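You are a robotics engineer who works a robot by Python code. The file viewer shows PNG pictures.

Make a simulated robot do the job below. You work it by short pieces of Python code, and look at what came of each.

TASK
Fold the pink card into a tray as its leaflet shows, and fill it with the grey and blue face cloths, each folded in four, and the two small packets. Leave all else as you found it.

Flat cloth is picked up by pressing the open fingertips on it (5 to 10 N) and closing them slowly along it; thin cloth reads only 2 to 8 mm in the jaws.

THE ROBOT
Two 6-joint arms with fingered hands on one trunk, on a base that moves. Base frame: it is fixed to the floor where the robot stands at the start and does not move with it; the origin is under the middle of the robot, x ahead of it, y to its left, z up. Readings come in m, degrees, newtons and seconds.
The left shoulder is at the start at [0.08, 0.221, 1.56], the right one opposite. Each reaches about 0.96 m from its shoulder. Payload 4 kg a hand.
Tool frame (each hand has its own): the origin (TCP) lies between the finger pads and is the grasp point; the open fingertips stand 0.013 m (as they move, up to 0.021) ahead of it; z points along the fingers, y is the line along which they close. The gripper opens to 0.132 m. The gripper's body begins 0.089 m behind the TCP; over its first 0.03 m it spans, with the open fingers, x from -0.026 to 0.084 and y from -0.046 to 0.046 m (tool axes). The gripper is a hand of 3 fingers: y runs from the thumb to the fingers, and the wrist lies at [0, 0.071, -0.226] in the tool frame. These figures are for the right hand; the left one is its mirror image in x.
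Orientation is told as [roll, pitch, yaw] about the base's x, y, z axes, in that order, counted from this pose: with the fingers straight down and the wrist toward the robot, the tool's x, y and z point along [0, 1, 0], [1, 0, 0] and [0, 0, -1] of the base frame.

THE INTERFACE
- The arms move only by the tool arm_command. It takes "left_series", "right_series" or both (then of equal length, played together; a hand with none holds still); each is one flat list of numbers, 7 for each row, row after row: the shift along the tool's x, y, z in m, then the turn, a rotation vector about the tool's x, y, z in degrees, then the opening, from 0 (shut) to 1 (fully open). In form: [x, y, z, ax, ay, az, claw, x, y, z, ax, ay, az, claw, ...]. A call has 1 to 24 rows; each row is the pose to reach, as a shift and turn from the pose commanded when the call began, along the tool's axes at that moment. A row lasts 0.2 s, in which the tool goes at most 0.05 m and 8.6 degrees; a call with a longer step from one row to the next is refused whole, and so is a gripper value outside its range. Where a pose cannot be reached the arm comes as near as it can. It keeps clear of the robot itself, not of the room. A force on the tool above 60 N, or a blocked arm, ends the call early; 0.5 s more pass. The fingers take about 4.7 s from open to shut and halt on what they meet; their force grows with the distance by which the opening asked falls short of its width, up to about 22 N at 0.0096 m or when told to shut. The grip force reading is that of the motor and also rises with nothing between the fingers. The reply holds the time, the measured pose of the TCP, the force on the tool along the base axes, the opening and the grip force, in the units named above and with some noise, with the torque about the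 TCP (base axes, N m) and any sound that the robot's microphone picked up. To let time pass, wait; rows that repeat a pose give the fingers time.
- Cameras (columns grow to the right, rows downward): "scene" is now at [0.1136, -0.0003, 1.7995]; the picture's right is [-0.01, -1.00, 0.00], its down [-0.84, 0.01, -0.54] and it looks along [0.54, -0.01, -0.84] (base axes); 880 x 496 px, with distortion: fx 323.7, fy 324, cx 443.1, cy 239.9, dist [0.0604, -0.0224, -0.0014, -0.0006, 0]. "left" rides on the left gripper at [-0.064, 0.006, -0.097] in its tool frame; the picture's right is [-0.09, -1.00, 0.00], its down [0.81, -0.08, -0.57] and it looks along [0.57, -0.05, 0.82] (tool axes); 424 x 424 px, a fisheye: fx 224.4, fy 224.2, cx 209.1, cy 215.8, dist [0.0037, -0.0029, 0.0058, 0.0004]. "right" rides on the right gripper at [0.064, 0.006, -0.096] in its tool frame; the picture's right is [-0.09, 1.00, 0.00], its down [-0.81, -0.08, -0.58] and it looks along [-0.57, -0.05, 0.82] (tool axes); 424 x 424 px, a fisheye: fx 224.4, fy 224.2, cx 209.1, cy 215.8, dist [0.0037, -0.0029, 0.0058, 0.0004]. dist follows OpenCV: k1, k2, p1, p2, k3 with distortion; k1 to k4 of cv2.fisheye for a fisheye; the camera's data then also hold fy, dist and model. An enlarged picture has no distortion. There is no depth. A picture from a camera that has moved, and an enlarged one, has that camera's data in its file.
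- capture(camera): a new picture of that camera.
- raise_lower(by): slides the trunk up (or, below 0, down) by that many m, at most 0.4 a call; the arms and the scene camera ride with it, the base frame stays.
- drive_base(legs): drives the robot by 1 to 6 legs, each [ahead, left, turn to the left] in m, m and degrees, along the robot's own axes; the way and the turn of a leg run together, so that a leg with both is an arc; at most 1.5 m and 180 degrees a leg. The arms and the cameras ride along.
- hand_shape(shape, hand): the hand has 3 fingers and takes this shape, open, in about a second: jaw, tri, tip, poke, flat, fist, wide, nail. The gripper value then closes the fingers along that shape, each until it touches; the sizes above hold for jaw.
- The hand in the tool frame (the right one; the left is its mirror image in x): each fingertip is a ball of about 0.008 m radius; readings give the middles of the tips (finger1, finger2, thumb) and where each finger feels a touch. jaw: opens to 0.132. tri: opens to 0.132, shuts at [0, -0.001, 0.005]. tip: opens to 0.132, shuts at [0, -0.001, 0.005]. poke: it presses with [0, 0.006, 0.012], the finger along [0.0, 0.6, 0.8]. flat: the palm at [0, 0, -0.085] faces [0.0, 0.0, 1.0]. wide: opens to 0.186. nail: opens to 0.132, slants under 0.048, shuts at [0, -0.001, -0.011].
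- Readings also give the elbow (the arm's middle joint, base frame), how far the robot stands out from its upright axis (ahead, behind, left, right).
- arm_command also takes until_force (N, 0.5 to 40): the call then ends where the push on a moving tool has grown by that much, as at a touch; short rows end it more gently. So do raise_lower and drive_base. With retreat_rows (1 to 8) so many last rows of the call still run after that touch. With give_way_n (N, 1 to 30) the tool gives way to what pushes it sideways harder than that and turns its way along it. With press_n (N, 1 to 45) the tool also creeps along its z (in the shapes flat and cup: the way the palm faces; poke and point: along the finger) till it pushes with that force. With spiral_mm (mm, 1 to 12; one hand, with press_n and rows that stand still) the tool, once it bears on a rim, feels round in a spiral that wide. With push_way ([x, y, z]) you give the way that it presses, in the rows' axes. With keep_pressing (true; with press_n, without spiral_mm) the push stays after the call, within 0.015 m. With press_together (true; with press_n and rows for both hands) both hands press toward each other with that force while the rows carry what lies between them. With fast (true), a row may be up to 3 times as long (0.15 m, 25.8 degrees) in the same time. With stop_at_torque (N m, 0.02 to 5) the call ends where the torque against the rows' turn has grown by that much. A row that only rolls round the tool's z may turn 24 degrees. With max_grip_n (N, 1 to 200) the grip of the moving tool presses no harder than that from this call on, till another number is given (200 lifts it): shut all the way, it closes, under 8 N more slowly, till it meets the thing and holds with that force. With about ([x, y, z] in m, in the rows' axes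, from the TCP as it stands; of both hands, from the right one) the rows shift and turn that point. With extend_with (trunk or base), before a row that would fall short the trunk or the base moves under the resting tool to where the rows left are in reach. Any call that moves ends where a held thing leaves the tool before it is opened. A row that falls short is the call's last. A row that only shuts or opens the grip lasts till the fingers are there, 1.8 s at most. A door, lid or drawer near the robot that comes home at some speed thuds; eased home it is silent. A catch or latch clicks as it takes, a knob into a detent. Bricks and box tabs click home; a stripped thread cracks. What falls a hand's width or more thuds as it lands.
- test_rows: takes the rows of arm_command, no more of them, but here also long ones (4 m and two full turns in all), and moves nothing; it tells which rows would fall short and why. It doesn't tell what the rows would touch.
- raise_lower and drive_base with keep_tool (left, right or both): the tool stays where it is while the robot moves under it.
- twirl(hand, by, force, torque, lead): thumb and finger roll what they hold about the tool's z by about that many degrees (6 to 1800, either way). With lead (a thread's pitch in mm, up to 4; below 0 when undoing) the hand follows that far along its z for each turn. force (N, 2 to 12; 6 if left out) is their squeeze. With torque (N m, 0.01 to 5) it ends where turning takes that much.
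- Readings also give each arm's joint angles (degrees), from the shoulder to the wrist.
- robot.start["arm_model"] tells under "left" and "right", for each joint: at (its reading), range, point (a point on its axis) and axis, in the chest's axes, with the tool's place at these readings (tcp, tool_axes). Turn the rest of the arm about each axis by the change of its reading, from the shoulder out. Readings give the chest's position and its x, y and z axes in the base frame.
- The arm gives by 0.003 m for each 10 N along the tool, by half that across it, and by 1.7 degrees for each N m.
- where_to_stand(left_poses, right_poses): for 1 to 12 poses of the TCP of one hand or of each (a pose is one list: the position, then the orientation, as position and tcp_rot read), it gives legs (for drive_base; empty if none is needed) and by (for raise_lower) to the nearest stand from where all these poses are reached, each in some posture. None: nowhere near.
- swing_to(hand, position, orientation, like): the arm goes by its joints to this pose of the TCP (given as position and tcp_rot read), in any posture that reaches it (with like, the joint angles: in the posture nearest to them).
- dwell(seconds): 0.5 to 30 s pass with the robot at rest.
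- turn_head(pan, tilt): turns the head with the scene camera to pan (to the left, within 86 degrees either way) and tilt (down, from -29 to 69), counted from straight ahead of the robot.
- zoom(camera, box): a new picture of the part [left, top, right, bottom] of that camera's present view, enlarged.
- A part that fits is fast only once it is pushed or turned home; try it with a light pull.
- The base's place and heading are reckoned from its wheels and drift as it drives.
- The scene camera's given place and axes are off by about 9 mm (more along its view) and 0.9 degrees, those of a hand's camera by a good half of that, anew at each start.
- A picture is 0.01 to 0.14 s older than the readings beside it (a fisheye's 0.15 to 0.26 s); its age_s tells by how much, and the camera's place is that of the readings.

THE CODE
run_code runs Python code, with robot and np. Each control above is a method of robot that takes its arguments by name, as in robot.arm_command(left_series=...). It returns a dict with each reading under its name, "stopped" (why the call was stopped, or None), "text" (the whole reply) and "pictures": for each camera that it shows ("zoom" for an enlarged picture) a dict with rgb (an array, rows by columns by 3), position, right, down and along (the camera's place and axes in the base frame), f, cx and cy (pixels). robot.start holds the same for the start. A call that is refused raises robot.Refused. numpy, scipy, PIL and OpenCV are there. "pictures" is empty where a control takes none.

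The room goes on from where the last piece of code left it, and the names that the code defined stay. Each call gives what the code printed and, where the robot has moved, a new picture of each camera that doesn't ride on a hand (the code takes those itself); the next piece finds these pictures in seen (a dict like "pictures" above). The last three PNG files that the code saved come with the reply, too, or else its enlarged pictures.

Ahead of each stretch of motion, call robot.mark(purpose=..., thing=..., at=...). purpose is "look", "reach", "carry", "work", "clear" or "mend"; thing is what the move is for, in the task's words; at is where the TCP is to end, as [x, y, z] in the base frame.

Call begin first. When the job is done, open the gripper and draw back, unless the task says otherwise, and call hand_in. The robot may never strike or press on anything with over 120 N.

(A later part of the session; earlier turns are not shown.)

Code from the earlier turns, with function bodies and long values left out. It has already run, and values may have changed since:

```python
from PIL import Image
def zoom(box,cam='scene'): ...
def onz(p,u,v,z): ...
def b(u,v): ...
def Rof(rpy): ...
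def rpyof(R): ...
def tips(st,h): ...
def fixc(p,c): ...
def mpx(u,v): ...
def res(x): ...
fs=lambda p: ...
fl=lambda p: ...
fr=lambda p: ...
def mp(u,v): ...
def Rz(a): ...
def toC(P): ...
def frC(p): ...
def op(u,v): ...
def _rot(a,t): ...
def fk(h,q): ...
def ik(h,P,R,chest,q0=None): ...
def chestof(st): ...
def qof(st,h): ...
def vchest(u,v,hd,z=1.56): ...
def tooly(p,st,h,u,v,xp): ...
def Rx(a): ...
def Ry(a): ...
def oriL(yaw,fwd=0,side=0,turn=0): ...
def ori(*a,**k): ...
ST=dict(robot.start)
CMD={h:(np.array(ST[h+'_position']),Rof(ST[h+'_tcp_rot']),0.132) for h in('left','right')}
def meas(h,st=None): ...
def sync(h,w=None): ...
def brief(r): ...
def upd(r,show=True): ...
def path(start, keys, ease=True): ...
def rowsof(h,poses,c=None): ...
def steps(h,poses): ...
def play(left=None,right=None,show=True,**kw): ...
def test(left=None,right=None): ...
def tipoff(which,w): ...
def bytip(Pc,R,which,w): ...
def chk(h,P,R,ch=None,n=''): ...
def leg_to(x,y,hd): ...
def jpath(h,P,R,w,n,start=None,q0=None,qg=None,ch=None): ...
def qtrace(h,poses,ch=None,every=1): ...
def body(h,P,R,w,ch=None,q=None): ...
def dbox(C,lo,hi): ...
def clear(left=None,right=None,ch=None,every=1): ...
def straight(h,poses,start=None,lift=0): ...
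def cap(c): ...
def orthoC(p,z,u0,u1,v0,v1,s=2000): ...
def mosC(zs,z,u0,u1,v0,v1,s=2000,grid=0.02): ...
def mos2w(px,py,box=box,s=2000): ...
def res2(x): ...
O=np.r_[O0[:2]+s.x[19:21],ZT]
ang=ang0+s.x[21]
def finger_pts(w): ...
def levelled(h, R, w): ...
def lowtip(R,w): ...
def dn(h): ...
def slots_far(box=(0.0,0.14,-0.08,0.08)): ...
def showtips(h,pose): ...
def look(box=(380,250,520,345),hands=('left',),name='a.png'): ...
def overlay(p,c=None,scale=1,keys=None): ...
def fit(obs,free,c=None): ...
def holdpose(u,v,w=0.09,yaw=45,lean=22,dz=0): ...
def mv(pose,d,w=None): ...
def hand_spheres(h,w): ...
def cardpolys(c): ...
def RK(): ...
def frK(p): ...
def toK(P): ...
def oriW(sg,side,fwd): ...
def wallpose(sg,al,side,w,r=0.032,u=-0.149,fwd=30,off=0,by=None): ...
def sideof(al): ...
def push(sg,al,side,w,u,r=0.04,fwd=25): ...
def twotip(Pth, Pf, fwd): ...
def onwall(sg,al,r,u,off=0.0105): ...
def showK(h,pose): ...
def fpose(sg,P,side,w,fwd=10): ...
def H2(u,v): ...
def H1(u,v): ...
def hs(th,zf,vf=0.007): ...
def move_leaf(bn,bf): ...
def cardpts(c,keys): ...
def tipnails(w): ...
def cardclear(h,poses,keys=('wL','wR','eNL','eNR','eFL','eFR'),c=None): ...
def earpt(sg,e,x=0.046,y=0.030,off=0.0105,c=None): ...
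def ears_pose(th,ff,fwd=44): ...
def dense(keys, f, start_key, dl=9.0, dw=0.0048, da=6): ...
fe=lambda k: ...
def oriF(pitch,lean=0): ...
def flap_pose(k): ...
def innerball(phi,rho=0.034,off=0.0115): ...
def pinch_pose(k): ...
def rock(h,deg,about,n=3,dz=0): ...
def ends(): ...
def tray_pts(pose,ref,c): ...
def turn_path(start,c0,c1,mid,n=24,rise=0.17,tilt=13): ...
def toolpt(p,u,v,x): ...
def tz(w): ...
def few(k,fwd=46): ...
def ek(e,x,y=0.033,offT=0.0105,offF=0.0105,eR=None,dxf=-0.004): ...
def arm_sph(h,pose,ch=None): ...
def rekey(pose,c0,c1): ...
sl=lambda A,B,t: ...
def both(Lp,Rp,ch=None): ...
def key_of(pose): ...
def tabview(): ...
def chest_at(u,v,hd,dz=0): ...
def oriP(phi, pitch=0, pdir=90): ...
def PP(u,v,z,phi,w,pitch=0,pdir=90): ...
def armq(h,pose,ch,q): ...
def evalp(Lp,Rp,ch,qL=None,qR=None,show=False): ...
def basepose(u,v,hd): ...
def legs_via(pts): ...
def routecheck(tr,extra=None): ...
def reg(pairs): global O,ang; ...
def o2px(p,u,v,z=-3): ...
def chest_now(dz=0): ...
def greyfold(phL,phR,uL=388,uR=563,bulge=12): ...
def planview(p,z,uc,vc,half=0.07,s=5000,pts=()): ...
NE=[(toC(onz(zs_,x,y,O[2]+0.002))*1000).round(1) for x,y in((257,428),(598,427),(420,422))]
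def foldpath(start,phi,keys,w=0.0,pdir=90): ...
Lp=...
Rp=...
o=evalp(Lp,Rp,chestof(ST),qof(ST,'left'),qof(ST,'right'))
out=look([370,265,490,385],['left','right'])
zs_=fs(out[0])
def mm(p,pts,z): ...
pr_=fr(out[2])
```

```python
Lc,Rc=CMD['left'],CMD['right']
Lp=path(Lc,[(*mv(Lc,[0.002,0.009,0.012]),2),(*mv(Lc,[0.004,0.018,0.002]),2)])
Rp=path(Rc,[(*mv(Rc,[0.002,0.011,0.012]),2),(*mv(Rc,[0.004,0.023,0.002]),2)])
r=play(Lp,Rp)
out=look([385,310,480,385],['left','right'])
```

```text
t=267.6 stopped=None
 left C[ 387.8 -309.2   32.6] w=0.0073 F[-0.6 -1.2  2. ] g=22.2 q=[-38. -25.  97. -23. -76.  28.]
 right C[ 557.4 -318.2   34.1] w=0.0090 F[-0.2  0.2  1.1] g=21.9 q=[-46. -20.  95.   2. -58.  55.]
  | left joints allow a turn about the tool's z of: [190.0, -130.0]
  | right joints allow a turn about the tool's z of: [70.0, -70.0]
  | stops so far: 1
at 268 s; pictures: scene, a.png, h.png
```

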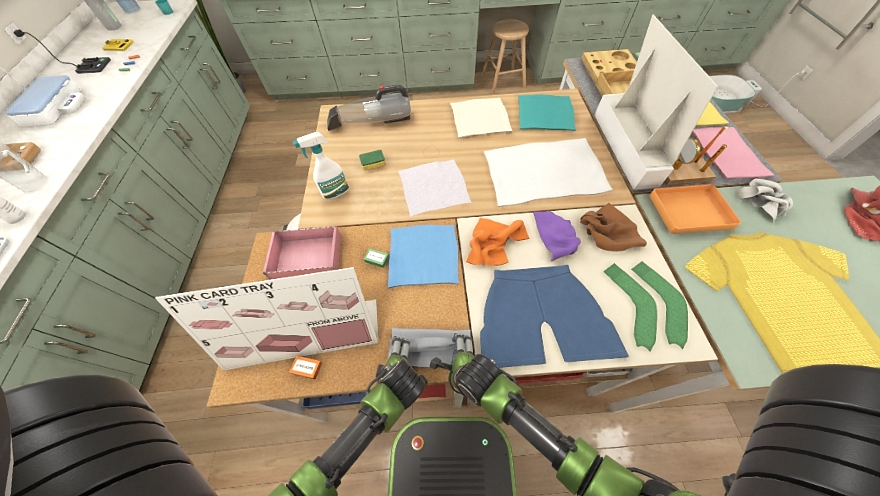

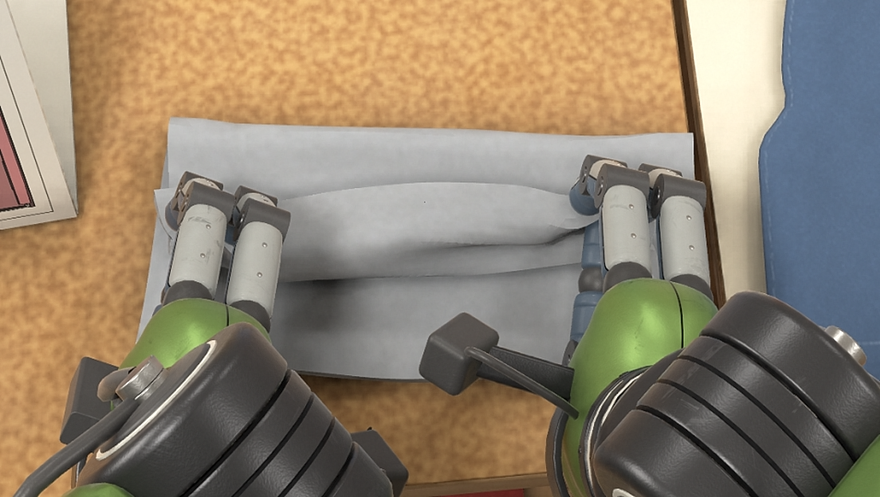

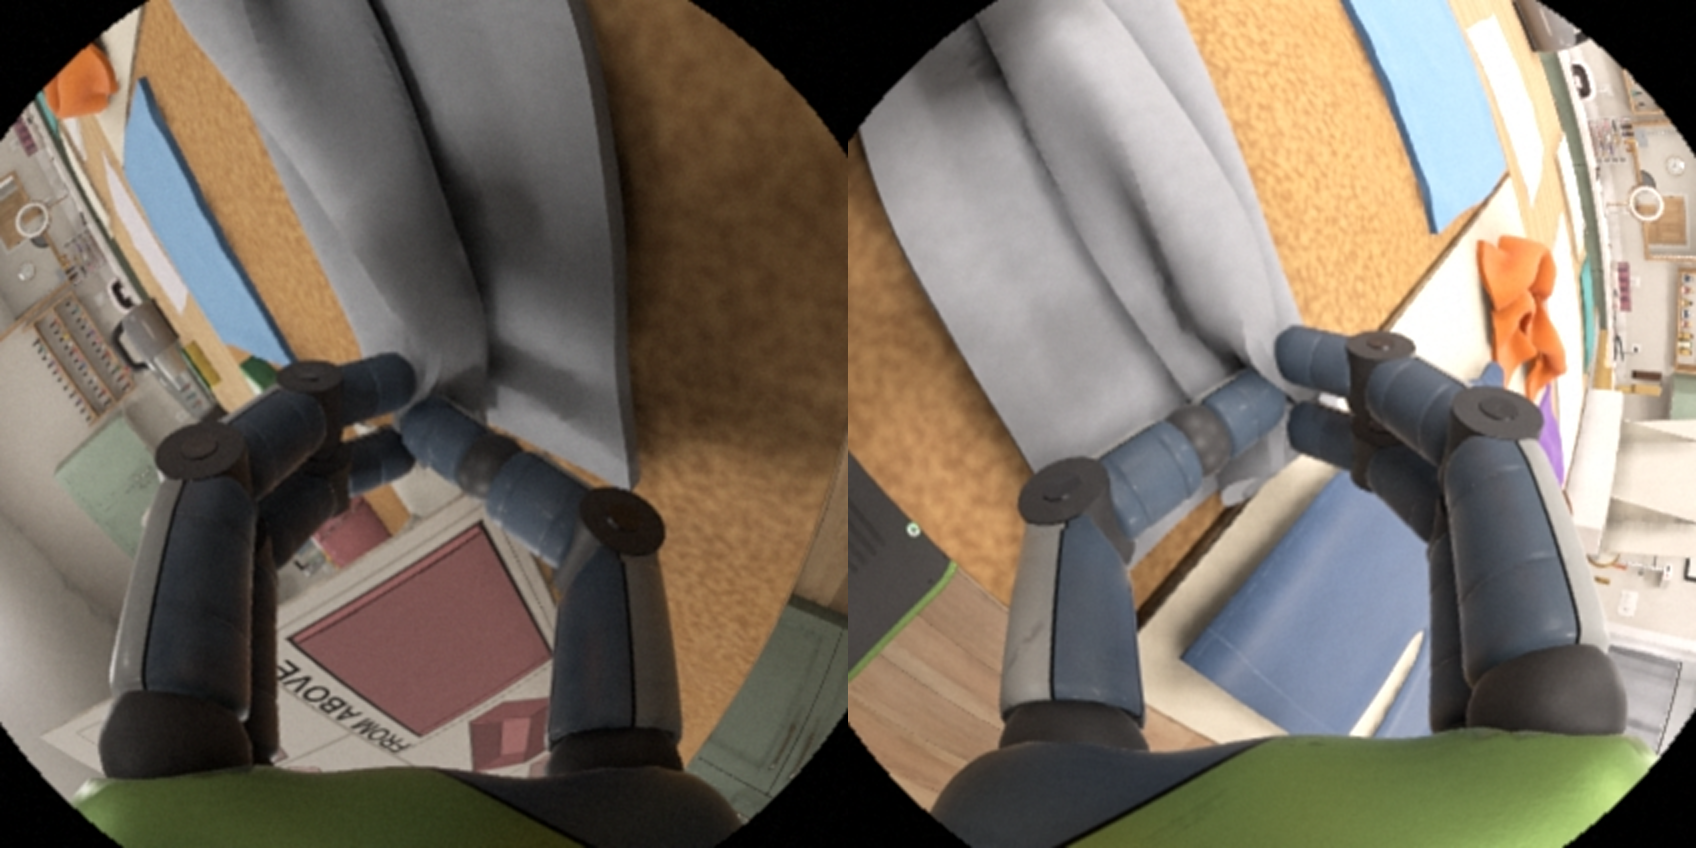

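```python
sync('left',0.0);sync('right',0.0)
Lp=foldpath(CMD['left'],62,[(393,-285,60,40,0,3),(402,-250,83,29,60,3),(398,-264,60,22,60,3),(391,-290,35,19,61,3),(389,-302,24,18,62,2)])
Rp=foldpath(CMD['right'],70,[(562,-296,60,40,0,3),(568,-264,83,29,0,3),(565,-277,60,22,0,3),(559,-300,35,19,0,3),(557,-311,24,18,0,2)])
def rake(start,phi,u0,v0,du=-7,dv=-62,z=24,pt=18):
    return path(start,[(*PP(u0+du*.1,v0+dv*.1,z,phi,0.016,pt),2),(*PP(u0+du*.4,v0+dv*.4,z-1,phi,0.026,pt+1),3),(*PP(u0+du,v0+dv,z+1,phi,0.026,pt+5),4),(*PP(u0+du,v0+dv-14,z+36,phi,0.026,pt+16),3)])
Lr=rake(Lp[-1],62,389,-302);Rr=rake(Rp[-1],70,557,-311,dv=-72)
o=evalp(Lp+Lr,Rp+Rr,chestof(ST),qof(ST,'left'),qof(ST,'right'),True)
for p in Lr[2:9:3]: showtips('left',p)
```

```text
leafL leafR arms eL eR | L q3 q4 q5 q6 | R q3 q4 q5 q6
[[  52  193   28    0    0   98  -21  -78   24   96    4  -62   52]
 [  52  190   27    0    0  101  -19  -83   19   98    7  -68   49]
 [  53  187   25    0    0  102  -17  -89   14   99   10  -75   47]
 [  56  183   24    0    0  103  -15  -94    9  100   12  -81   45]
 [  57  178   23    0    0  102  -15 -100    4   99   14  -88   43]
 [  56  175   22    0    0  101  -14 -105    0   98   15  -94   42]
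 [  56  173   22    0    0  100  -13 -107   -1   97   17  -96   42]
 [  55  171   23    0    0   98  -12 -108   -2   94   18  -97   42]
 [  55  169   23    0    0   96  -11 -108   -2   92   19  -98   43]
 [  55  167   24    0    0   95  -11 -108   -2   91   19  -97   43]
 [  52  166   24    0    0   94  -10 -107   -2   89   20  -96   43]
 [  50  166   24    0    0   93   -9 -107   -1   88   20  -96   44]
 [  49  166   24    0    0   93   -9 -106   -1   88   20  -95   44]
 [  49  166   24    0    0   93   -9 -106    0   87   21  -95   44]
 [  50  166   24    0    0   93   -8 -106    0   87   21  -95   44]
 [  52  167   23    0    0   93   -8 -106    0   88   21  -95   45]
 [  53  169   23    0    0   94   -8 -106    0   89   21  -94   45]
 [  55  172   22    0    0   95   -8 -105    1   90   21  -93   46]
 [  57  176   21    0    0   96   -8 -105    2   91   21  -93   47]
 [  60  182   20    0    0   97   -8 -104    3   93   20  -91   48]
 [  65  189   19    0    0   99   -8 -102    5   95   20  -89   49]
 [  72  197   18    0    0  100   -8 -101    7   96   20  -87   51]
 [  78  205   18    0    0  102   -8  -99    9   98   19  -85   53]
 [  85  216   19    0    0  105   -9  -97   13  101   17  -81   55]
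 [  94  228   19    0    0  108  -10  -95   18  105   14  -79   59]
 [  99  234   20    0    0  110  -11  -95   21  107   12  -78   60]]
[array([ 380., -327.,   19.]), array([ 386., -291.,   30.]), array([ 407., -302.,   27.])]
[array([ 375., -354.,   17.]), array([ 385., -312.,   31.]), array([ 406., -323.,   27.])]
[array([ 372., -383.,   18.]), array([ 381., -343.,   35.]), array([ 403., -353.,   31.])]
at 268 s; pictures: none, as the robot has not moved
```

```python
robot.mark(purpose='mend',thing='grey face cloth',at=[float(x) for x in Lp[-1][0]])
r=play(Lp,Rp)
out=look([385,300,480,385],['left','right'])
```

```text
t=270.9 stopped=None
 left C[ 389.5 -302.2   28.4] w=0.0070 F[0.9 0.2 1.1] g=22.2 q=[ -21.  -11.   93.   -8. -106.   -0.]
 right C[ 556.6 -312.3   27.9] w=0.0088 F[0.  0.3 0.6] g=22.1 q=[-32.  -6.  88.  20. -95.  44.]
  | left joints allow a turn about the tool's z of: [160.0, -170.0]
  | right joints allow a turn about the tool's z of: [100.0, -230.0]
  | stops so far: 1
at 271 s; pictures: scene, a.png, h.png
```

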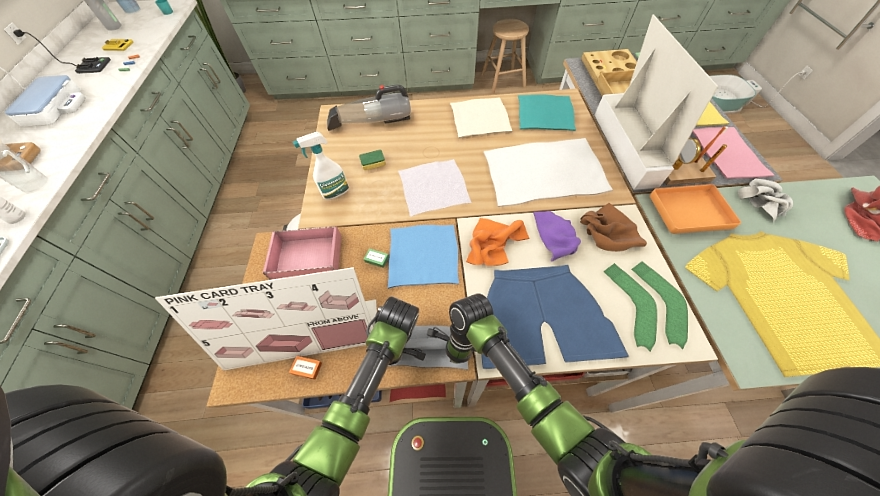

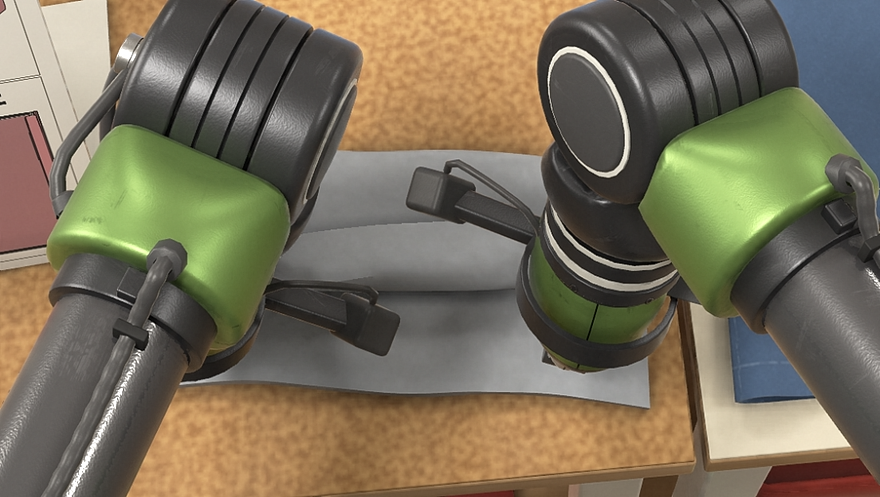

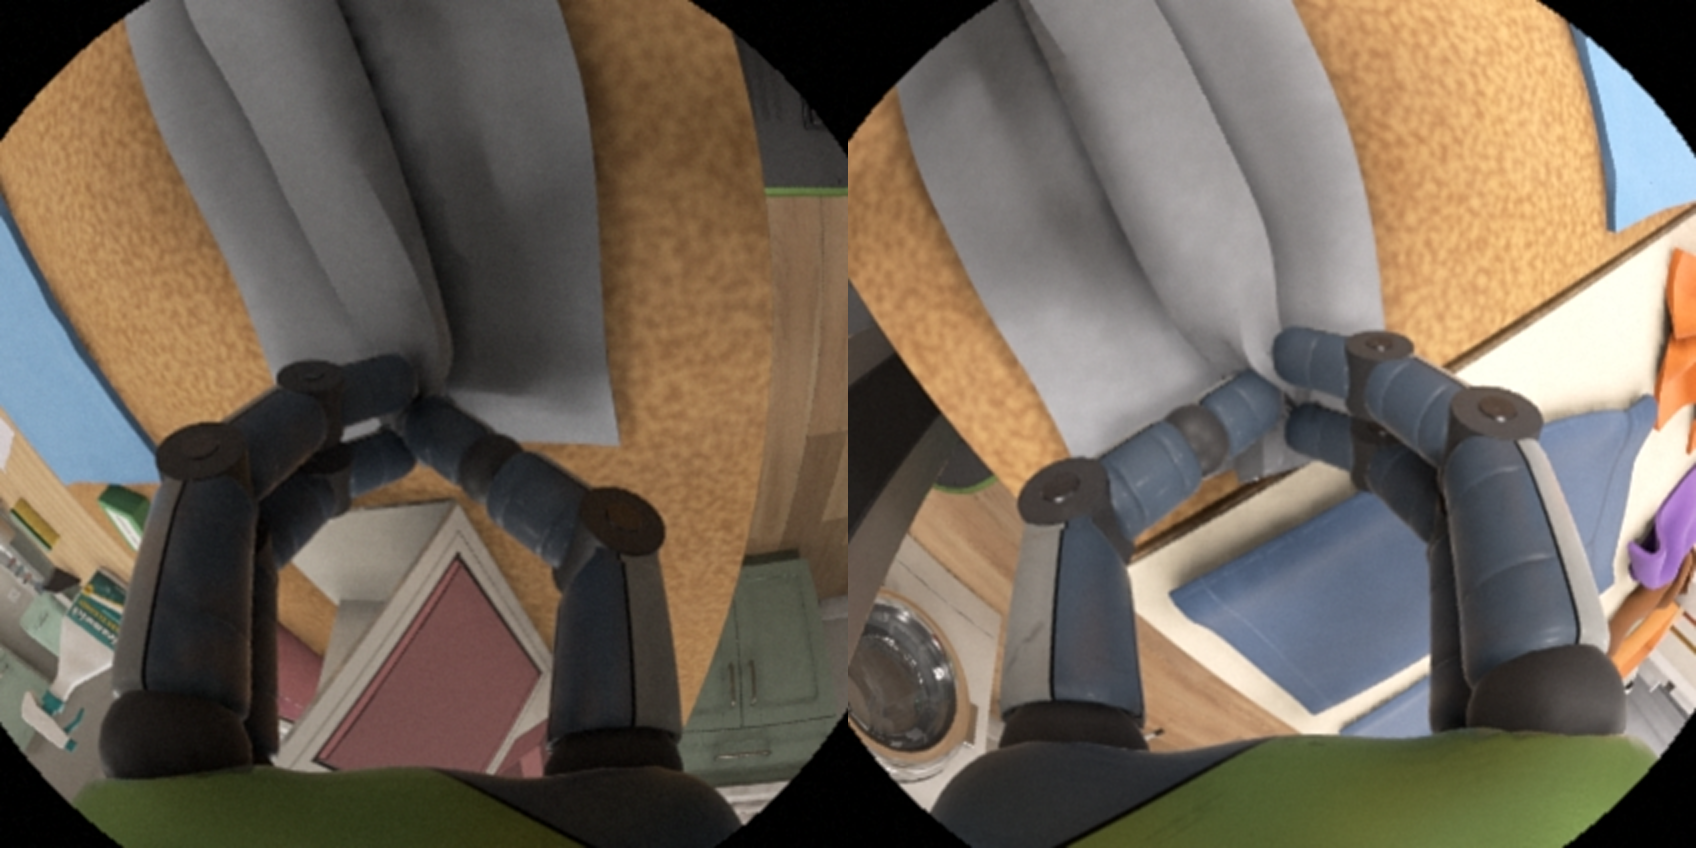

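```python
zs_=fs(out[0]);pl_,pr_=fl(out[1]),fr(out[2])
print('near edge',mm(zs_,((200,381),(420,394),(648,407)),2))
print('crease',mm(zs_,((345,151),(420,150),(535,157)),8))
print('hem edge',mm(zs_,((310,233),(420,222)),18),'loop',mm(zs_,((330,291),(420,293),(510,290)),12))
print('L cam crease',mm(pl_,(H1(270,370),H1(200,205)),8),'corner',mm(pl_,(H1(617,444),),2))
print('R cam crease',mm(pr_,(H2(1382,325),H2(1345,130)),8),'near',mm(pr_,(H2(1065,450),),2))
```

```text
near edge [[367.8, -350.3], [471.2, -366.1], [577.3, -382.1]]
crease [[441.9, -248.0], [479.4, -251.2], [536.5, -260.3]]
hem edge [[423.8, -290.2], [477.3, -290.1]] loop [[431.7, -317.1], [474.7, -322.2], [517.8, -324.9]]
L cam crease [[408.2, -245.6], [470.8, -255.8]] corner [[351.0, -354.1]]
R cam crease [[563.5, -266.7], [501.3, -253.3]] near [[546.5, -376.5]]
at 271 s; pictures: none, as the robot has not moved
```

```python
sync('left',0.0);sync('right',0.0)
Lr=rake(CMD['left'],62,389,-302,z=22,dv=-60);Rr=rake(CMD['right'],70,557,-312,dv=-70,z=22)
robot.mark(purpose='clear',thing='grey face cloth',at=[float(x) for x in Lr[-1][0]])
r=play(Lr,Rr)
out=look([385,300,480,385],['left','right'])
```

```text
t=274.7 stopped=None
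 left C[ 381.8 -379.8   61.1] w=0.0262 F[-0.  -0.4  1. ] g=0.1 q=[-39. -30. 110. -11. -94.  22.]
 right C[ 550.3 -398.3   62.1] w=0.0255 F[-0.3  0.1  0.5] g=0.2 q=[-52. -24. 107.  12. -77.  61.]
  | left joints allow a turn about the tool's z of: [200.0, -140.0]
  | right joints allow a turn about the tool's z of: [70.0, -260.0]
  | stops so far: 1
at 275 s; pictures: scene, a.png, h.png
```

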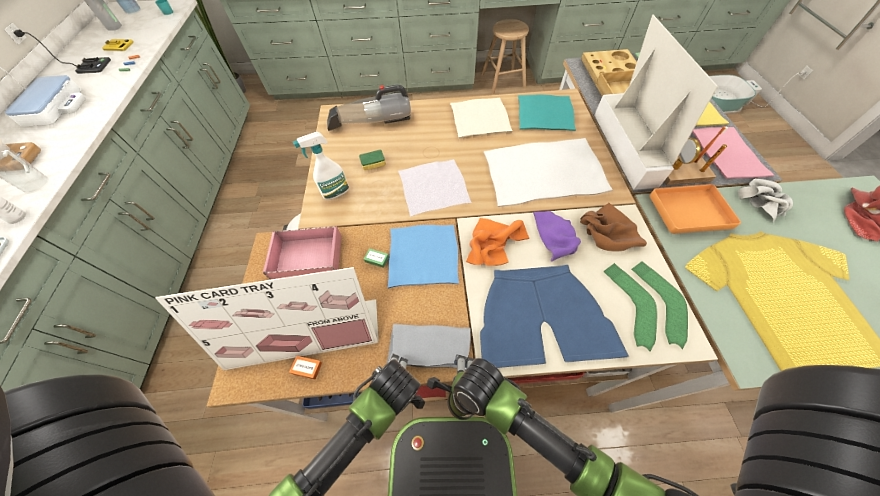

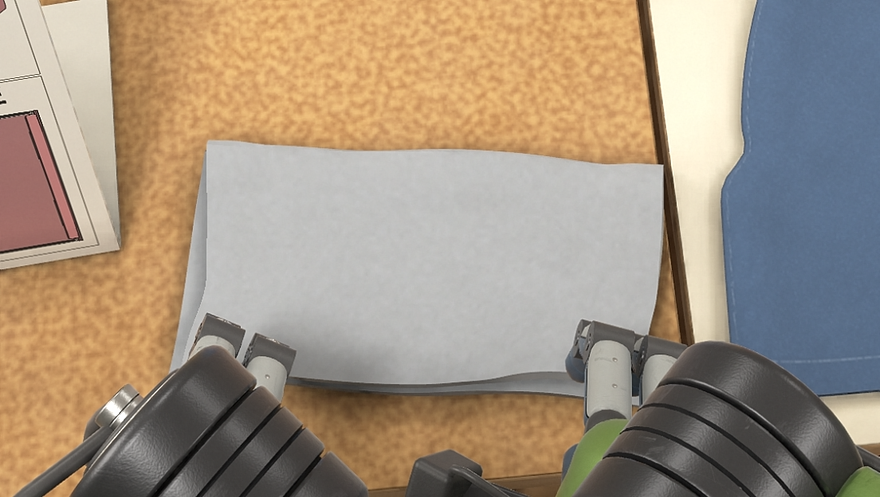

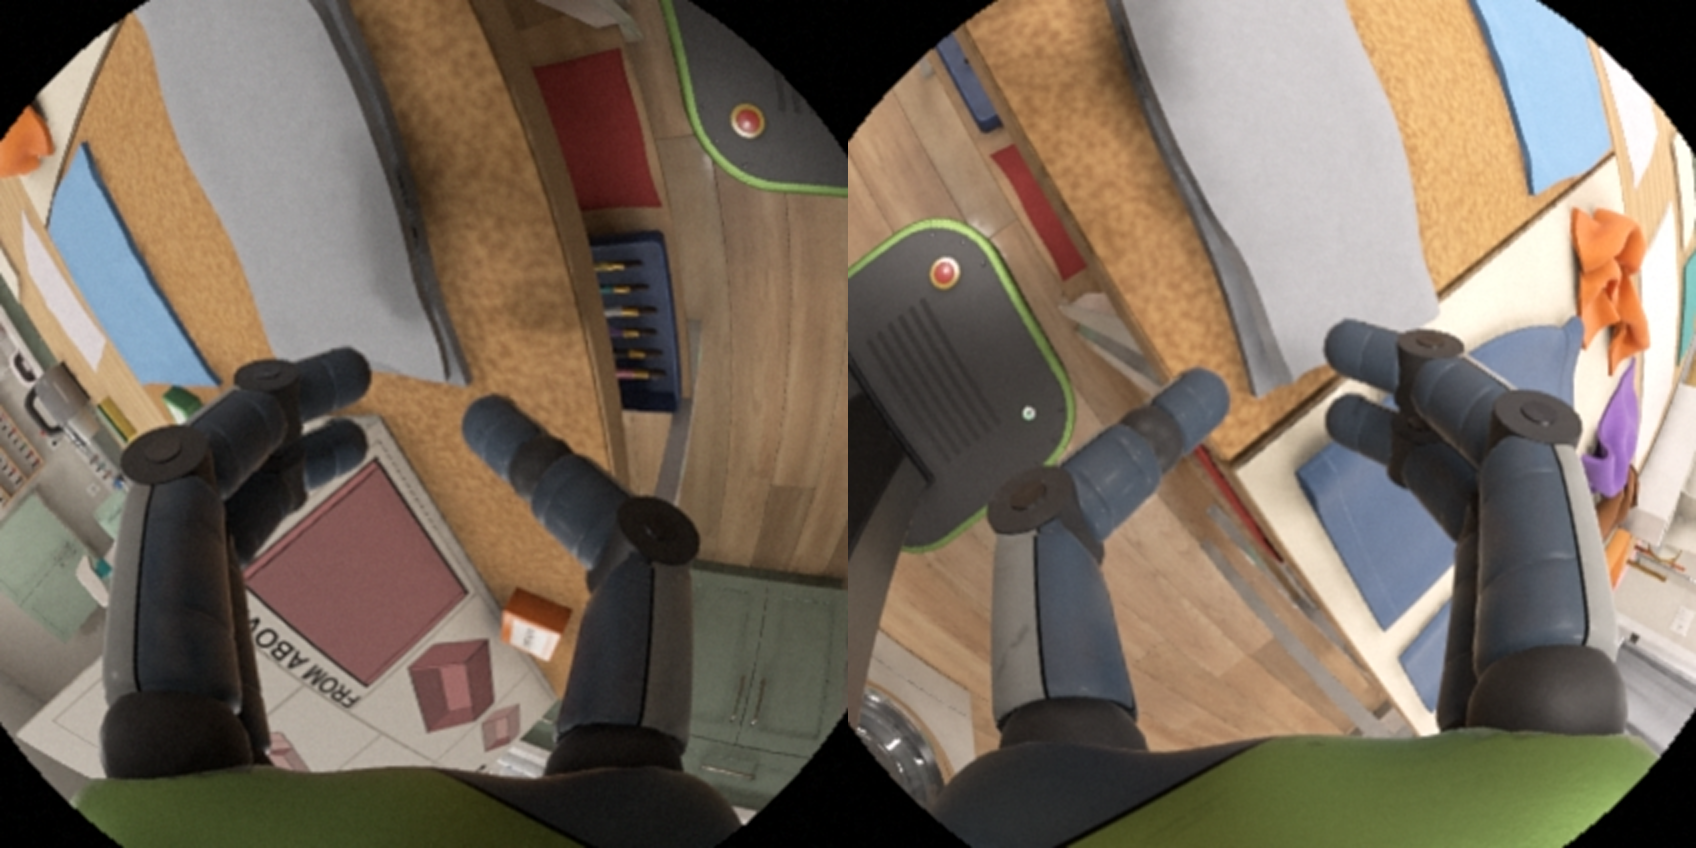

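```python
sync('left',0.026);sync('right',0.026)
zb=fs(zoom([370,210,480,300]));zg=fs(out[0])
Image.fromarray(mosC([zb,zg],0.002,0.27,0.63,-0.42,0.15,s=2400,grid=0.02)).save('a.png')
def bluekeys(phL,phR,drag=125,p1=18,p2=36):
    K=[(0,-93,12,0,0.032),(8,-130,24,6,0.006),(14,-93-drag,40,18,0.006),(12,-30-drag,85,22,0.006),(2,62-drag,24,p1,0.006),(2,125-drag,26,p2,0.026)]
    return [PP(386+du,v,z,phL,w,pt) for du,v,z,pt,w in K],[PP(556+du,v-7,z,phR,w,pt) for du,v,z,pt,w in K]
for dz in(-0.07,-0.09,-0.11):
    for ph in((57,70),(50,60),(45,52)):
        o=evalp(*bluekeys(*ph),chest_now(dz),np.array([-10,30,50,-10,-105,-15.]),np.array([-20,35,40,20,-100,30.]));print(dz,ph,'leaf',o[:,0].round(),'arms',o[:,2].min().round(),'errL',o[:,3].round(),'errR',o[:,4].round(),'q5',o[:,7].min().round(),o[:,11].min().round(),'q3',o[0,5].round(),o[0,9].round())
```

```text
-0.07 (57, 70) leaf [14. 26. 25. 34. 20. 21.] arms 32.0 errL [ 0. 12.  9. 14.  0.  0.] errR [ 10.  29. 113. 106.  22.  26.] q5 -116.0 -95.0 q3 38.0 12.0
-0.07 (50, 60) leaf [18. 32. 28. 34. 25. 26.] arms 44.0 errL [ 0.  7.  6. 10.  0.  0.] errR [  5.  34. 117. 111.  26.  30.] q5 -116.0 -93.0 q3 40.0 12.0
-0.07 (45, 52) leaf [21. 37. 30. 33. 29. 30.] arms 47.0 errL [0. 2. 3. 6. 0. 0.] errR [  1.  38. 121. 115.  30.  33.] q5 -116.0 -91.0 q3 42.0 12.0
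-0.09 (57, 70) leaf [11. 24. 25. 34. 19. 20.] arms 32.0 errL [ 4. 26. 19. 24.  0.  0.] errR [  2.  37. 120. 113.  29.  35.] q5 -116.0 -98.0 q3 43.0 12.0
-0.09 (50, 60) leaf [15. 30. 28. 34. 25. 25.] arms 44.0 errL [ 0. 20. 16. 19.  0.  0.] errR [0. 0. 0. 0. 0. 0.] q5 -116.0 -111.0 q3 47.0 23.0
-0.09 (45, 52) leaf [19. 35. 30. 33. 28. 29.] arms 47.0 errL [ 0. 15. 13. 15.  0.  0.] errR [0. 0. 0. 0. 0. 0.] q5 -116.0 -107.0 q3 48.0 30.0
-0.11 (57, 70) leaf [ 7. 22. 25. 34. 18. 19.] arms 32.0 errL [18. 39. 29. 33.  0.  0.] errR [0. 2. 0. 6. 0. 0.] q5 -116.0 -116.0 q3 39.0 28.0
-0.11 (50, 60) leaf [12. 28. 28. 34. 24. 24.] arms 44.0 errL [15. 33. 25. 29.  0.  0.] errR [0. 0. 0. 0. 0. 0.] q5 -116.0 -114.0 q3 45.0 34.0
-0.11 (45, 52) leaf [17. 32. 30. 33. 28. 28.] arms 47.0 errL [11. 28. 22. 24.  0.  0.] errR [0. 0. 0. 0. 0. 0.] q5 -116.0 -110.0 q3 50.0 39.0
at 275 s; pictures: a.png
```

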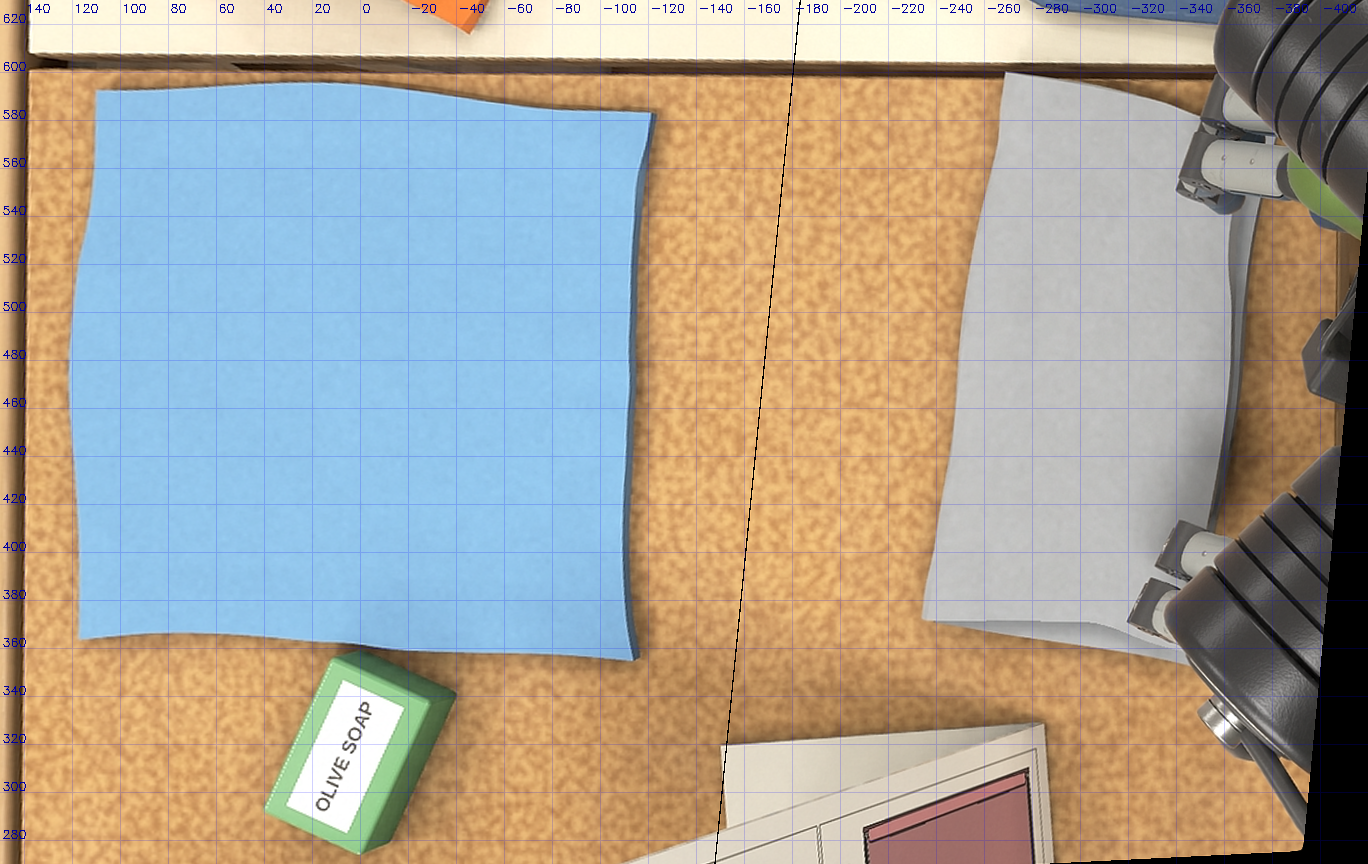

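```python
def bluekeys(phL,phR,drag=120,p1=18,p2=36):
    K=[(0,-93,12,0,0.032),(8,-130,24,14,0.006),(12,-93-drag,36,26,0.006),(10,-30-drag,85,32,0.006),(2,62-drag,24,p1,0.006),(2,125-drag,26,p2,0.026)]
    return [PP(386+du,v,z,phL,w,pt) for du,v,z,pt,w in K],[PP(556+du,v-7,z,phR,w,pt) for du,v,z,pt,w in K]
dz0=ST['chest position'][2]-1.5104
for bu,hd in((508,85.2),(508,90),(540,90),(570,90),(540,94),(570,94),(570,98)):
    bv=-424-240*np.sin(np.radians(hd))-200*abs(np.cos(np.radians(hd)))
    for dz in(-0.04,-0.06,-0.08):
        for ph in((57,70),(52,62)):
            o=evalp(*bluekeys(*ph),chest_at(bu/1000,bv/1000,hd,dz0+dz),np.array([-10,30,50,-10,-105,-15.]),np.array([-20,35,45,20,-100,30.]))
            if o[:,3:5].max()<3: print(bu,round(bv),hd,dz,ph,'leaf',o[:,0].round(),'arms',o[:,2].min().round(),'q5',o[:,7].round(),o[:,11].min().round(),'q3min',o[:,5].min().round(),o[:,9].min().round())
```

```text
508 -664 90 -0.04 (52, 62) leaf [40. 40. 27. 28. 24. 24.] arms 44.0 q5 [ -97. -109. -106. -106.  -99.  -81.] -101.0 q3min 14.0 17.0
508 -664 90 -0.06 (57, 70) leaf [18. 34. 26. 25. 18. 19.] arms 32.0 q5 [-108. -113. -110. -110. -104.  -86.] -107.0 q3min 32.0 29.0
508 -664 90 -0.06 (52, 62) leaf [20. 39. 27. 28. 22. 23.] arms 44.0 q5 [-108. -112. -109. -109. -103.  -85.] -104.0 q3min 33.0 34.0
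508 -664 90 -0.08 (57, 70) leaf [11. 33. 26. 25. 18. 18.] arms 32.0 q5 [-114. -116. -113. -113. -107.  -90.] -110.0 q3min 41.0 39.0
508 -664 90 -0.08 (52, 62) leaf [14. 38. 27. 28. 21. 22.] arms 44.0 q5 [-113. -115. -112. -112. -107.  -89.] -107.0 q3min 42.0 42.0
540 -664 90 -0.06 (57, 70) leaf [23. 41. 26. 25. 26. 27.] arms 32.0 q5 [-110. -113. -108. -109. -104.  -85.] -105.0 q3min 36.0 16.0
540 -664 90 -0.06 (52, 62) leaf [26. 45. 27. 28. 30. 31.] arms 44.0 q5 [-109. -112. -108. -108. -103.  -85.] -102.0 q3min 38.0 27.0
540 -664 90 -0.08 (57, 70) leaf [18. 40. 26. 25. 25. 26.] arms 32.0 q5 [-115. -116. -112. -112. -107.  -89.] -108.0 q3min 44.0 33.0
540 -664 90 -0.08 (52, 62) leaf [22. 45. 27. 28. 29. 30.] arms 44.0 q5 [-114. -115. -111. -111. -106.  -88.] -105.0 q3min 45.0 37.0
570 -664 90 -0.08 (57, 70) leaf [26. 46. 26. 25. 33. 33.] arms 32.0 q5 [-115. -115. -110. -110. -107.  -89.] -106.0 q3min 46.0 24.0
570 -664 90 -0.08 (52, 62) leaf [30. 51. 27. 28. 37. 37.] arms 44.0 q5 [-114. -114. -109. -109. -106.  -88.] -103.0 q3min 47.0 31.0
540 -677 94 -0.08 (57, 70) leaf [29. 41. 26. 25. 26. 27.] arms 32.0 q5 [-106. -114. -111. -111. -104.  -86.] -108.0 q3min 23.0 35.0
540 -677 94 -0.08 (52, 62) leaf [30. 46. 27. 28. 30. 31.] arms 44.0 q5 [-106. -113. -110. -110. -103.  -85.] -105.0 q3min 26.0 39.0
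570 -677 94 -0.08 (57, 70) leaf [32. 47. 26. 25. 33. 34.] arms 32.0 q5 [-107. -113. -110. -110. -103.  -85.] -106.0 q3min 29.0 28.0
570 -677 94 -0.08 (52, 62) leaf [34. 51. 27. 28. 37. 38.] arms 44.0 q5 [-107. -112. -109. -108. -102.  -85.] -103.0 q3min 31.0 33.0
at 275 s; pictures: none, as the robot has not moved
```

```python
legs,tr=legs_via([(0.556,-0.681,92.5)]);print(np.round(legs,3))
robot.mark(purpose='reach',thing='blue face cloth',at=[float(x) for x in frC([0.386,-0.093,0.012])])
r=upd(robot.drive_base(legs=legs));sync('left',0.026);sync('right',0.026)
print(toC([*ST['robot x, y, heading'][:2],0])*1000,ST['robot x, y, heading'][2]-ang)
zb=fs(zoom([380,210,490,300]));zg=fs(zoom([380,280,490,385]))
Image.fromarray(mosC([zb,zg],0.002,0.27,0.63,-0.42,0.15,s=2400,grid=0.02)).save('a.png')
```

```text
[[-0.    -0.048  7.267]]
t=276.3 stopped=None
 left C[ 395.2 -399.2   61.9] w=0.0262 F[ 0.1 -0.4  1.3] g=0.0 q=[-39. -30. 110. -11. -94.  22.]
 right C[ 564.5 -396.4   62.1] w=0.0255 F[ 0.7 -0.1  1. ] g=0.0 q=[-52. -24. 107.  12. -77.  61.]
  | stops so far: 1
[ 553.93924821 -684.01730698 -843.        ] 92.6333036877137
at 276 s; pictures: scene, a.png
```

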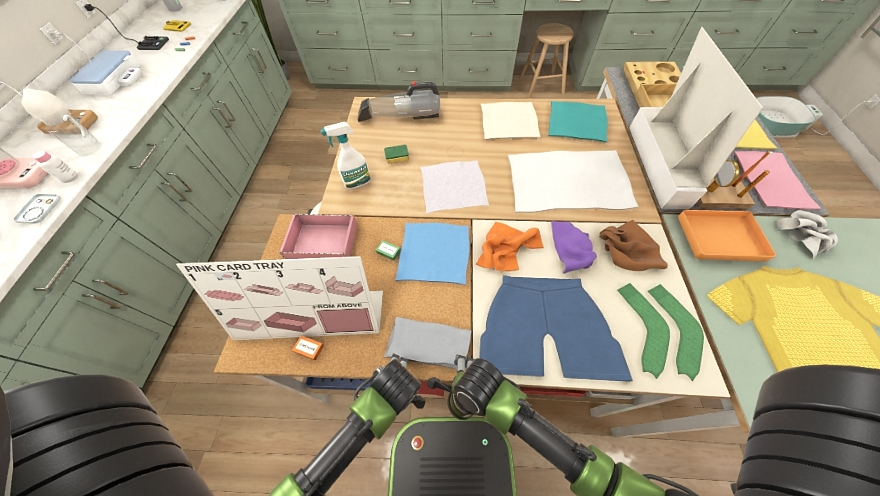

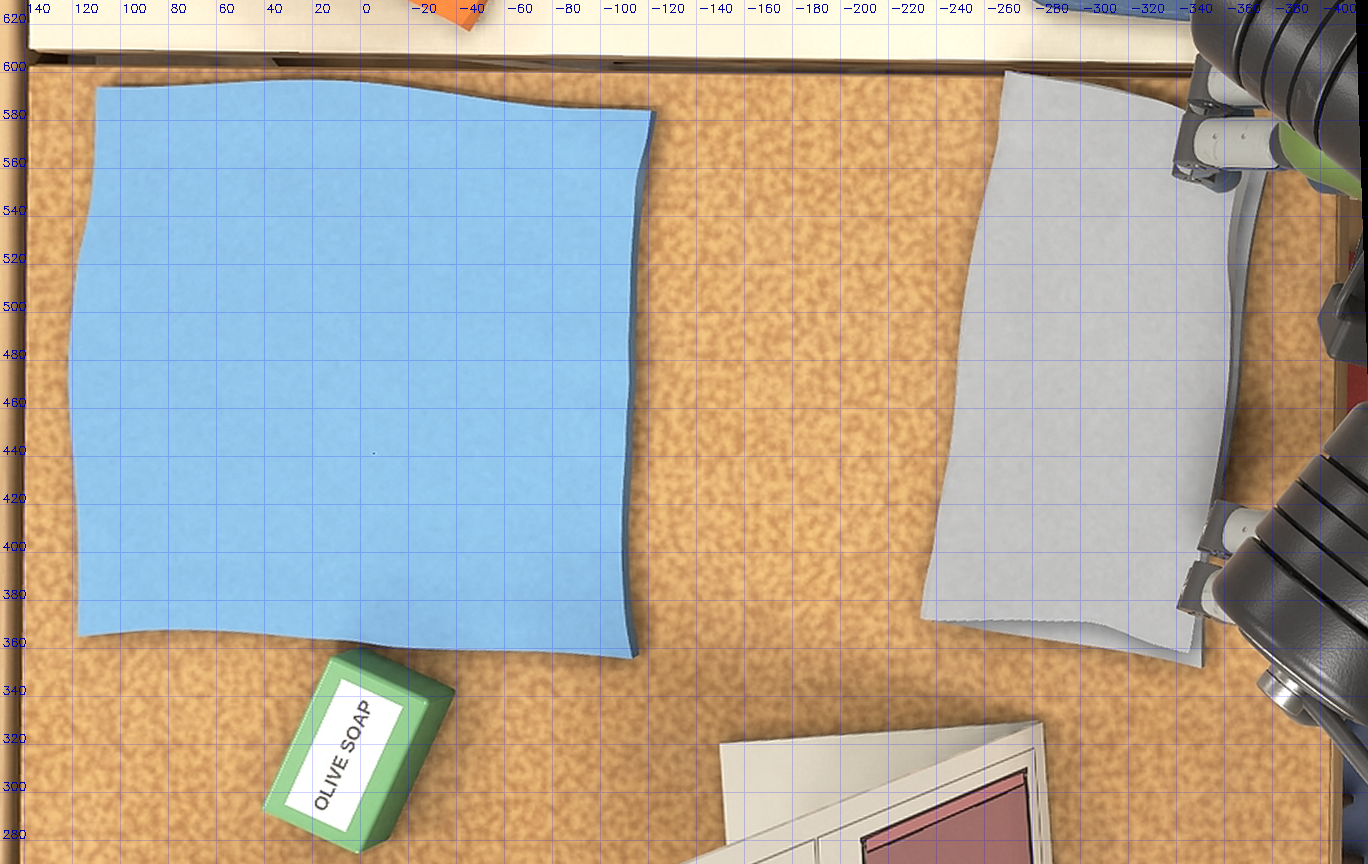

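```python
W0=0.032
def bluekeys(phL=54,phR=65,drag=120,p1=18,p2=36):
    K=[(0,-87,12,0,0.032),(6,-125,24,14,0.006),(10,-87-drag,36,26,0.006),(8,-25-drag,85,32,0.006),(0,62-drag,24,p1,0.006),(0,125-drag,26,p2,0.026)]
    return [PP(392+du,v,z,phL,w,pt) for du,v,z,pt,w in K],[PP(558+du,v-3,z,phR,w,pt) for du,v,z,pt,w in K]
for dz in(-0.07,-0.08,-0.09,-0.10):
    o=evalp(*bluekeys(),chest_now(dz),np.array([-10,30,50,-10,-105,-15.]),np.array([-20,35,45,20,-100,30.]))
    print(dz,'leaf',o[:,0].round(),'arms',o[:,2].min().round(),'err',o[:,3:5].max().round(),'q5',o[:,7].round(),o[:,11].min().round(),'q3',o[:,5].round(),o[:,9].round())
DZ=-0.09
BL_=PP(392,-87,22-DZ*1000,54,W0);BR_=PP(558,-90,22-DZ*1000,65,W0)
Lp=path(CMD['left'],[(*PP(410,-300,100,58,0.028,34),5),(*PP(404,-180,116,55,W0,22),6),(*BL_,6)])
Rp=path(CMD['right'],[(*PP(577,-300,100,68,0.028,32),5),(*PP(570,-183,116,66,W0,20),6),(*BR_,6)])
o=evalp(Lp,Rp,chestof(ST),qof(ST,'left'),qof(ST,'right'),True);test(Lp,Rp)
```

```text
-0.07 leaf [50. 61. 29. 32. 69. 66.] arms -69.0 err 132.0 q5 [-98. -92. -96. -96. -83. -67.] -92.0 q3 [12.  2.  2.  2.  2.  2.] [12.  2.  2.  2.  2.  2.]
-0.08 leaf [40. 49. 29. 32. 36. 37.] arms 37.0 err 135.0 q5 [-104. -113. -110. -109. -103.  -85.] -94.0 q3 [22. 70. 97. 98. 55. 55.] [12.  2.  2.  2.  2.  2.]
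-0.09 leaf [35. 49. 29. 32. 36. 36.] arms 38.0 err 0.0 q5 [-108. -114. -111. -111. -105.  -87.] -106.0 q3 [30. 72. 99. 99. 57. 57.] [24. 71. 98. 98. 56. 56.]
-0.1 leaf [32. 49. 29. 32. 36. 36.] arms 38.0 err 0.0 q5 [-111. -116. -113. -112. -107.  -89.] -108.0 q3 [ 35.  74. 100. 100.  60.  59.] [31. 72. 99. 99. 58. 58.]
leafL leafR arms eL eR | L q3 q4 q5 q6 | R q3 q4 q5 q6
[[ 114  244   22    0    0  110  -12  -96   18  107   13  -79   59]
 [ 105  234   26    0    0  111  -13  -98   13  108   13  -82   57]
 [  97  224   30    0    0  111  -15  -99    8  109   14  -85   56]
 [  90  214   35    0    0  110  -16 -100    3  108   14  -87   55]
 [  84  204   39    0    0  109  -17 -101   -1  108   15  -89   55]
 [  76  194   40    0    0  108  -17 -103   -5  106   16  -92   54]
 [  68  185   40    0    0  105  -18 -106   -9  103   17  -96   52]
 [  58  177   39    0    0  102  -18 -108  -13  100   18  -99   51]
 [  51  172   39    0    0   98  -18 -110  -16   96   20 -102   50]
 [  37  169   39    0    0   94  -19 -112  -18   92   21 -104   50]
 [  31  169   39    0    0   89  -19 -113  -20   87   22 -105   49]
 [  36  171   38    0    0   83  -19 -115  -23   81   23 -107   49]
 [  41  177   38    1    0   76  -19 -116  -25   74   24 -108   48]
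 [  49  184   38    3    0   68  -19 -116  -26   65   26 -109   48]
 [  61  194   38    1    0   57  -18 -116  -27   55   26 -109   47]
 [  77  204   38    0    0   45  -18 -114  -28   42   27 -107   45]
 [  87  211   38    0    0   35  -18 -111  -28   31   27 -104   43]]
left [0.024 3.876]
right [0.023 3.524]
left hand would fall short: row 13, 14, 15, 16, 17 (row 13: joint 5 at its end (1 is at the shoulder); short by 0.013 m and 3.0 degrees; another posture of the arm reaches the last pose; with extend_with the robot looks for a place from which the rows are in reach)
left fingertips at the last pose, as now bent (base frame): [[1.082, 0.244, 0.955], [1.066, 0.263, 0.955], [1.043, 0.225, 0.956]]
right fingertips at the last pose, as now bent (base frame): [[1.224, 0.227, 0.954], [1.243, 0.213, 0.954], [1.208, 0.186, 0.955]]
at 276 s; pictures: scene
```

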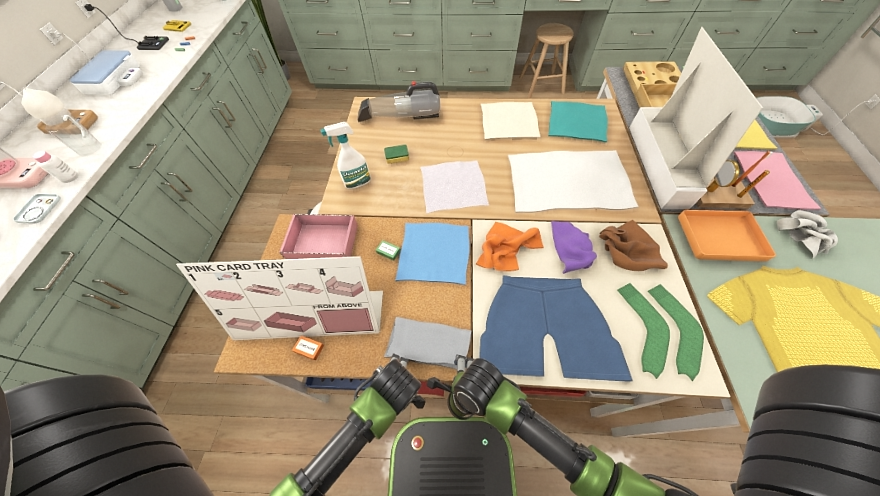

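```python
Lp=path(CMD['left'],[(*PP(410,-300,100,58,0.028,35),5),(*PP(404,-170,114,55,W0,26),6),(*PP(395,-105,112,54,W0,11),4),(*BL_,3)])
Rp=path(CMD['right'],[(*PP(577,-300,100,68,0.028,33),5),(*PP(570,-173,114,66,W0,24),6),(*PP(561,-108,112,65,W0,10),4),(*BR_,3)])
o=evalp(Lp,Rp,chestof(ST),qof(ST,'left'),qof(ST,'right'));print(o[:,0].round(),o[:,7].round(),o[:,3:5].max());test(Lp,Rp)
```

```text
[114. 105.  97.  90.  85.  76.  67.  57.  50.  37.  31.  37.  41.  50.  61.  72.  82.  87.] [ -96.  -97.  -99. -100. -100. -102. -104. -106. -107. -108. -109. -111. -112. -113. -114. -114. -113. -111.] 8.042287868662939e-08
left [0.024 3.956]
right [0.024 3.694]
every row is in reach
left fingertips at the last pose, as now bent (base frame): [[1.082, 0.244, 0.955], [1.066, 0.263, 0.955], [1.043, 0.225, 0.956]]
right fingertips at the last pose, as now bent (base frame): [[1.224, 0.227, 0.954], [1.243, 0.213, 0.954], [1.208, 0.186, 0.955]]
at 276 s; pictures: scene
```

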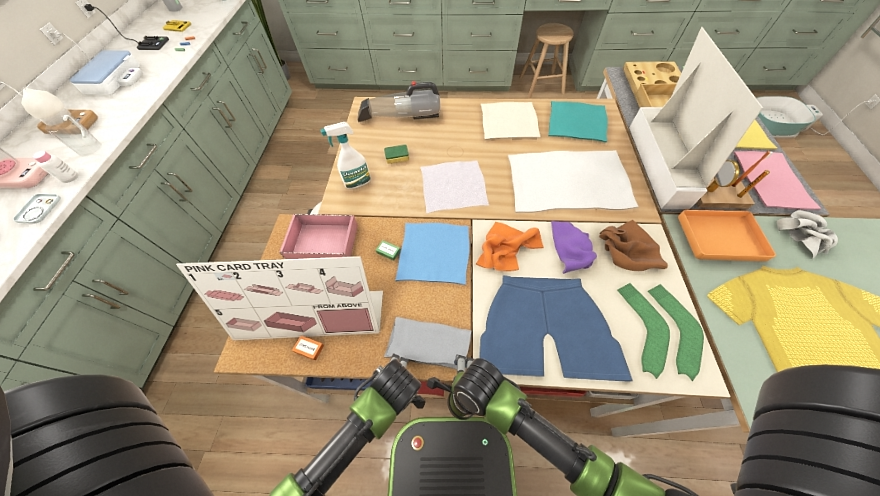

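```python
r=play(Lp,Rp)
if not r['stopped'] and np.linalg.norm(meas('left')[0]-BL_[0])<0.004 and np.linalg.norm(meas('right')[0]-BR_[0])<0.004:
    r=upd(robot.raise_lower(by=DZ))
sync('left',W0);sync('right',W0)
out=look([340,190,520,330],['left','right']);pl_,pr_=fl(out[1]),fr(out[2])
Image.fromarray(np.hstack([planview(pl_,0.002,0.39,-0.09,pts=tips(ST,'left')),planview(pr_,0.002,0.56,-0.09,pts=tips(ST,'right'))])).save('h.png')
print((toC(tips(ST,'left'))*1000).round(),(toC(tips(ST,'right'))*1000).round())
```

```text
t=281.4 stopped=None
 left C[390.2 -85.8 116.5] w=0.0315 F[ 0.1  0.6 -0.9] g=0.0 q=[ -12.   38.   40.  -18. -114.  -28.]
 right C[556.  -89.1 116.2] w=0.0300 F[-0.5 -0.3  0.4] g=0.0 q=[ -16.   40.   37.   27. -106.   44.]
  | left joints allow a turn about the tool's z of: [140.0, -200.0]
  | right joints allow a turn about the tool's z of: [120.0, -30.0]
  | stops so far: 1
t=283.2 stopped=None
 left C[390.2 -85.9  27. ] w=0.0315 F[ 0.5  0.6 -0.2] g=0.1 q=[ -12.   38.   40.  -18. -114.  -28.]
 right C[556.2 -89.8  27. ] w=0.0300 F[-0.  -0.5  0.4] g=0.0 q=[ -16.   40.   38.   27. -107.   44.]
  | stops so far: 1
[[ 415.  -73.   22.]
 [ 394.  -59.   22.]
 [ 375. -106.   23.]] [[ 555.  -63.   22.]
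 [ 577.  -74.   21.]
 [ 546. -113.   23.]]
at 283 s; pictures: scene, a.png, h.png
```

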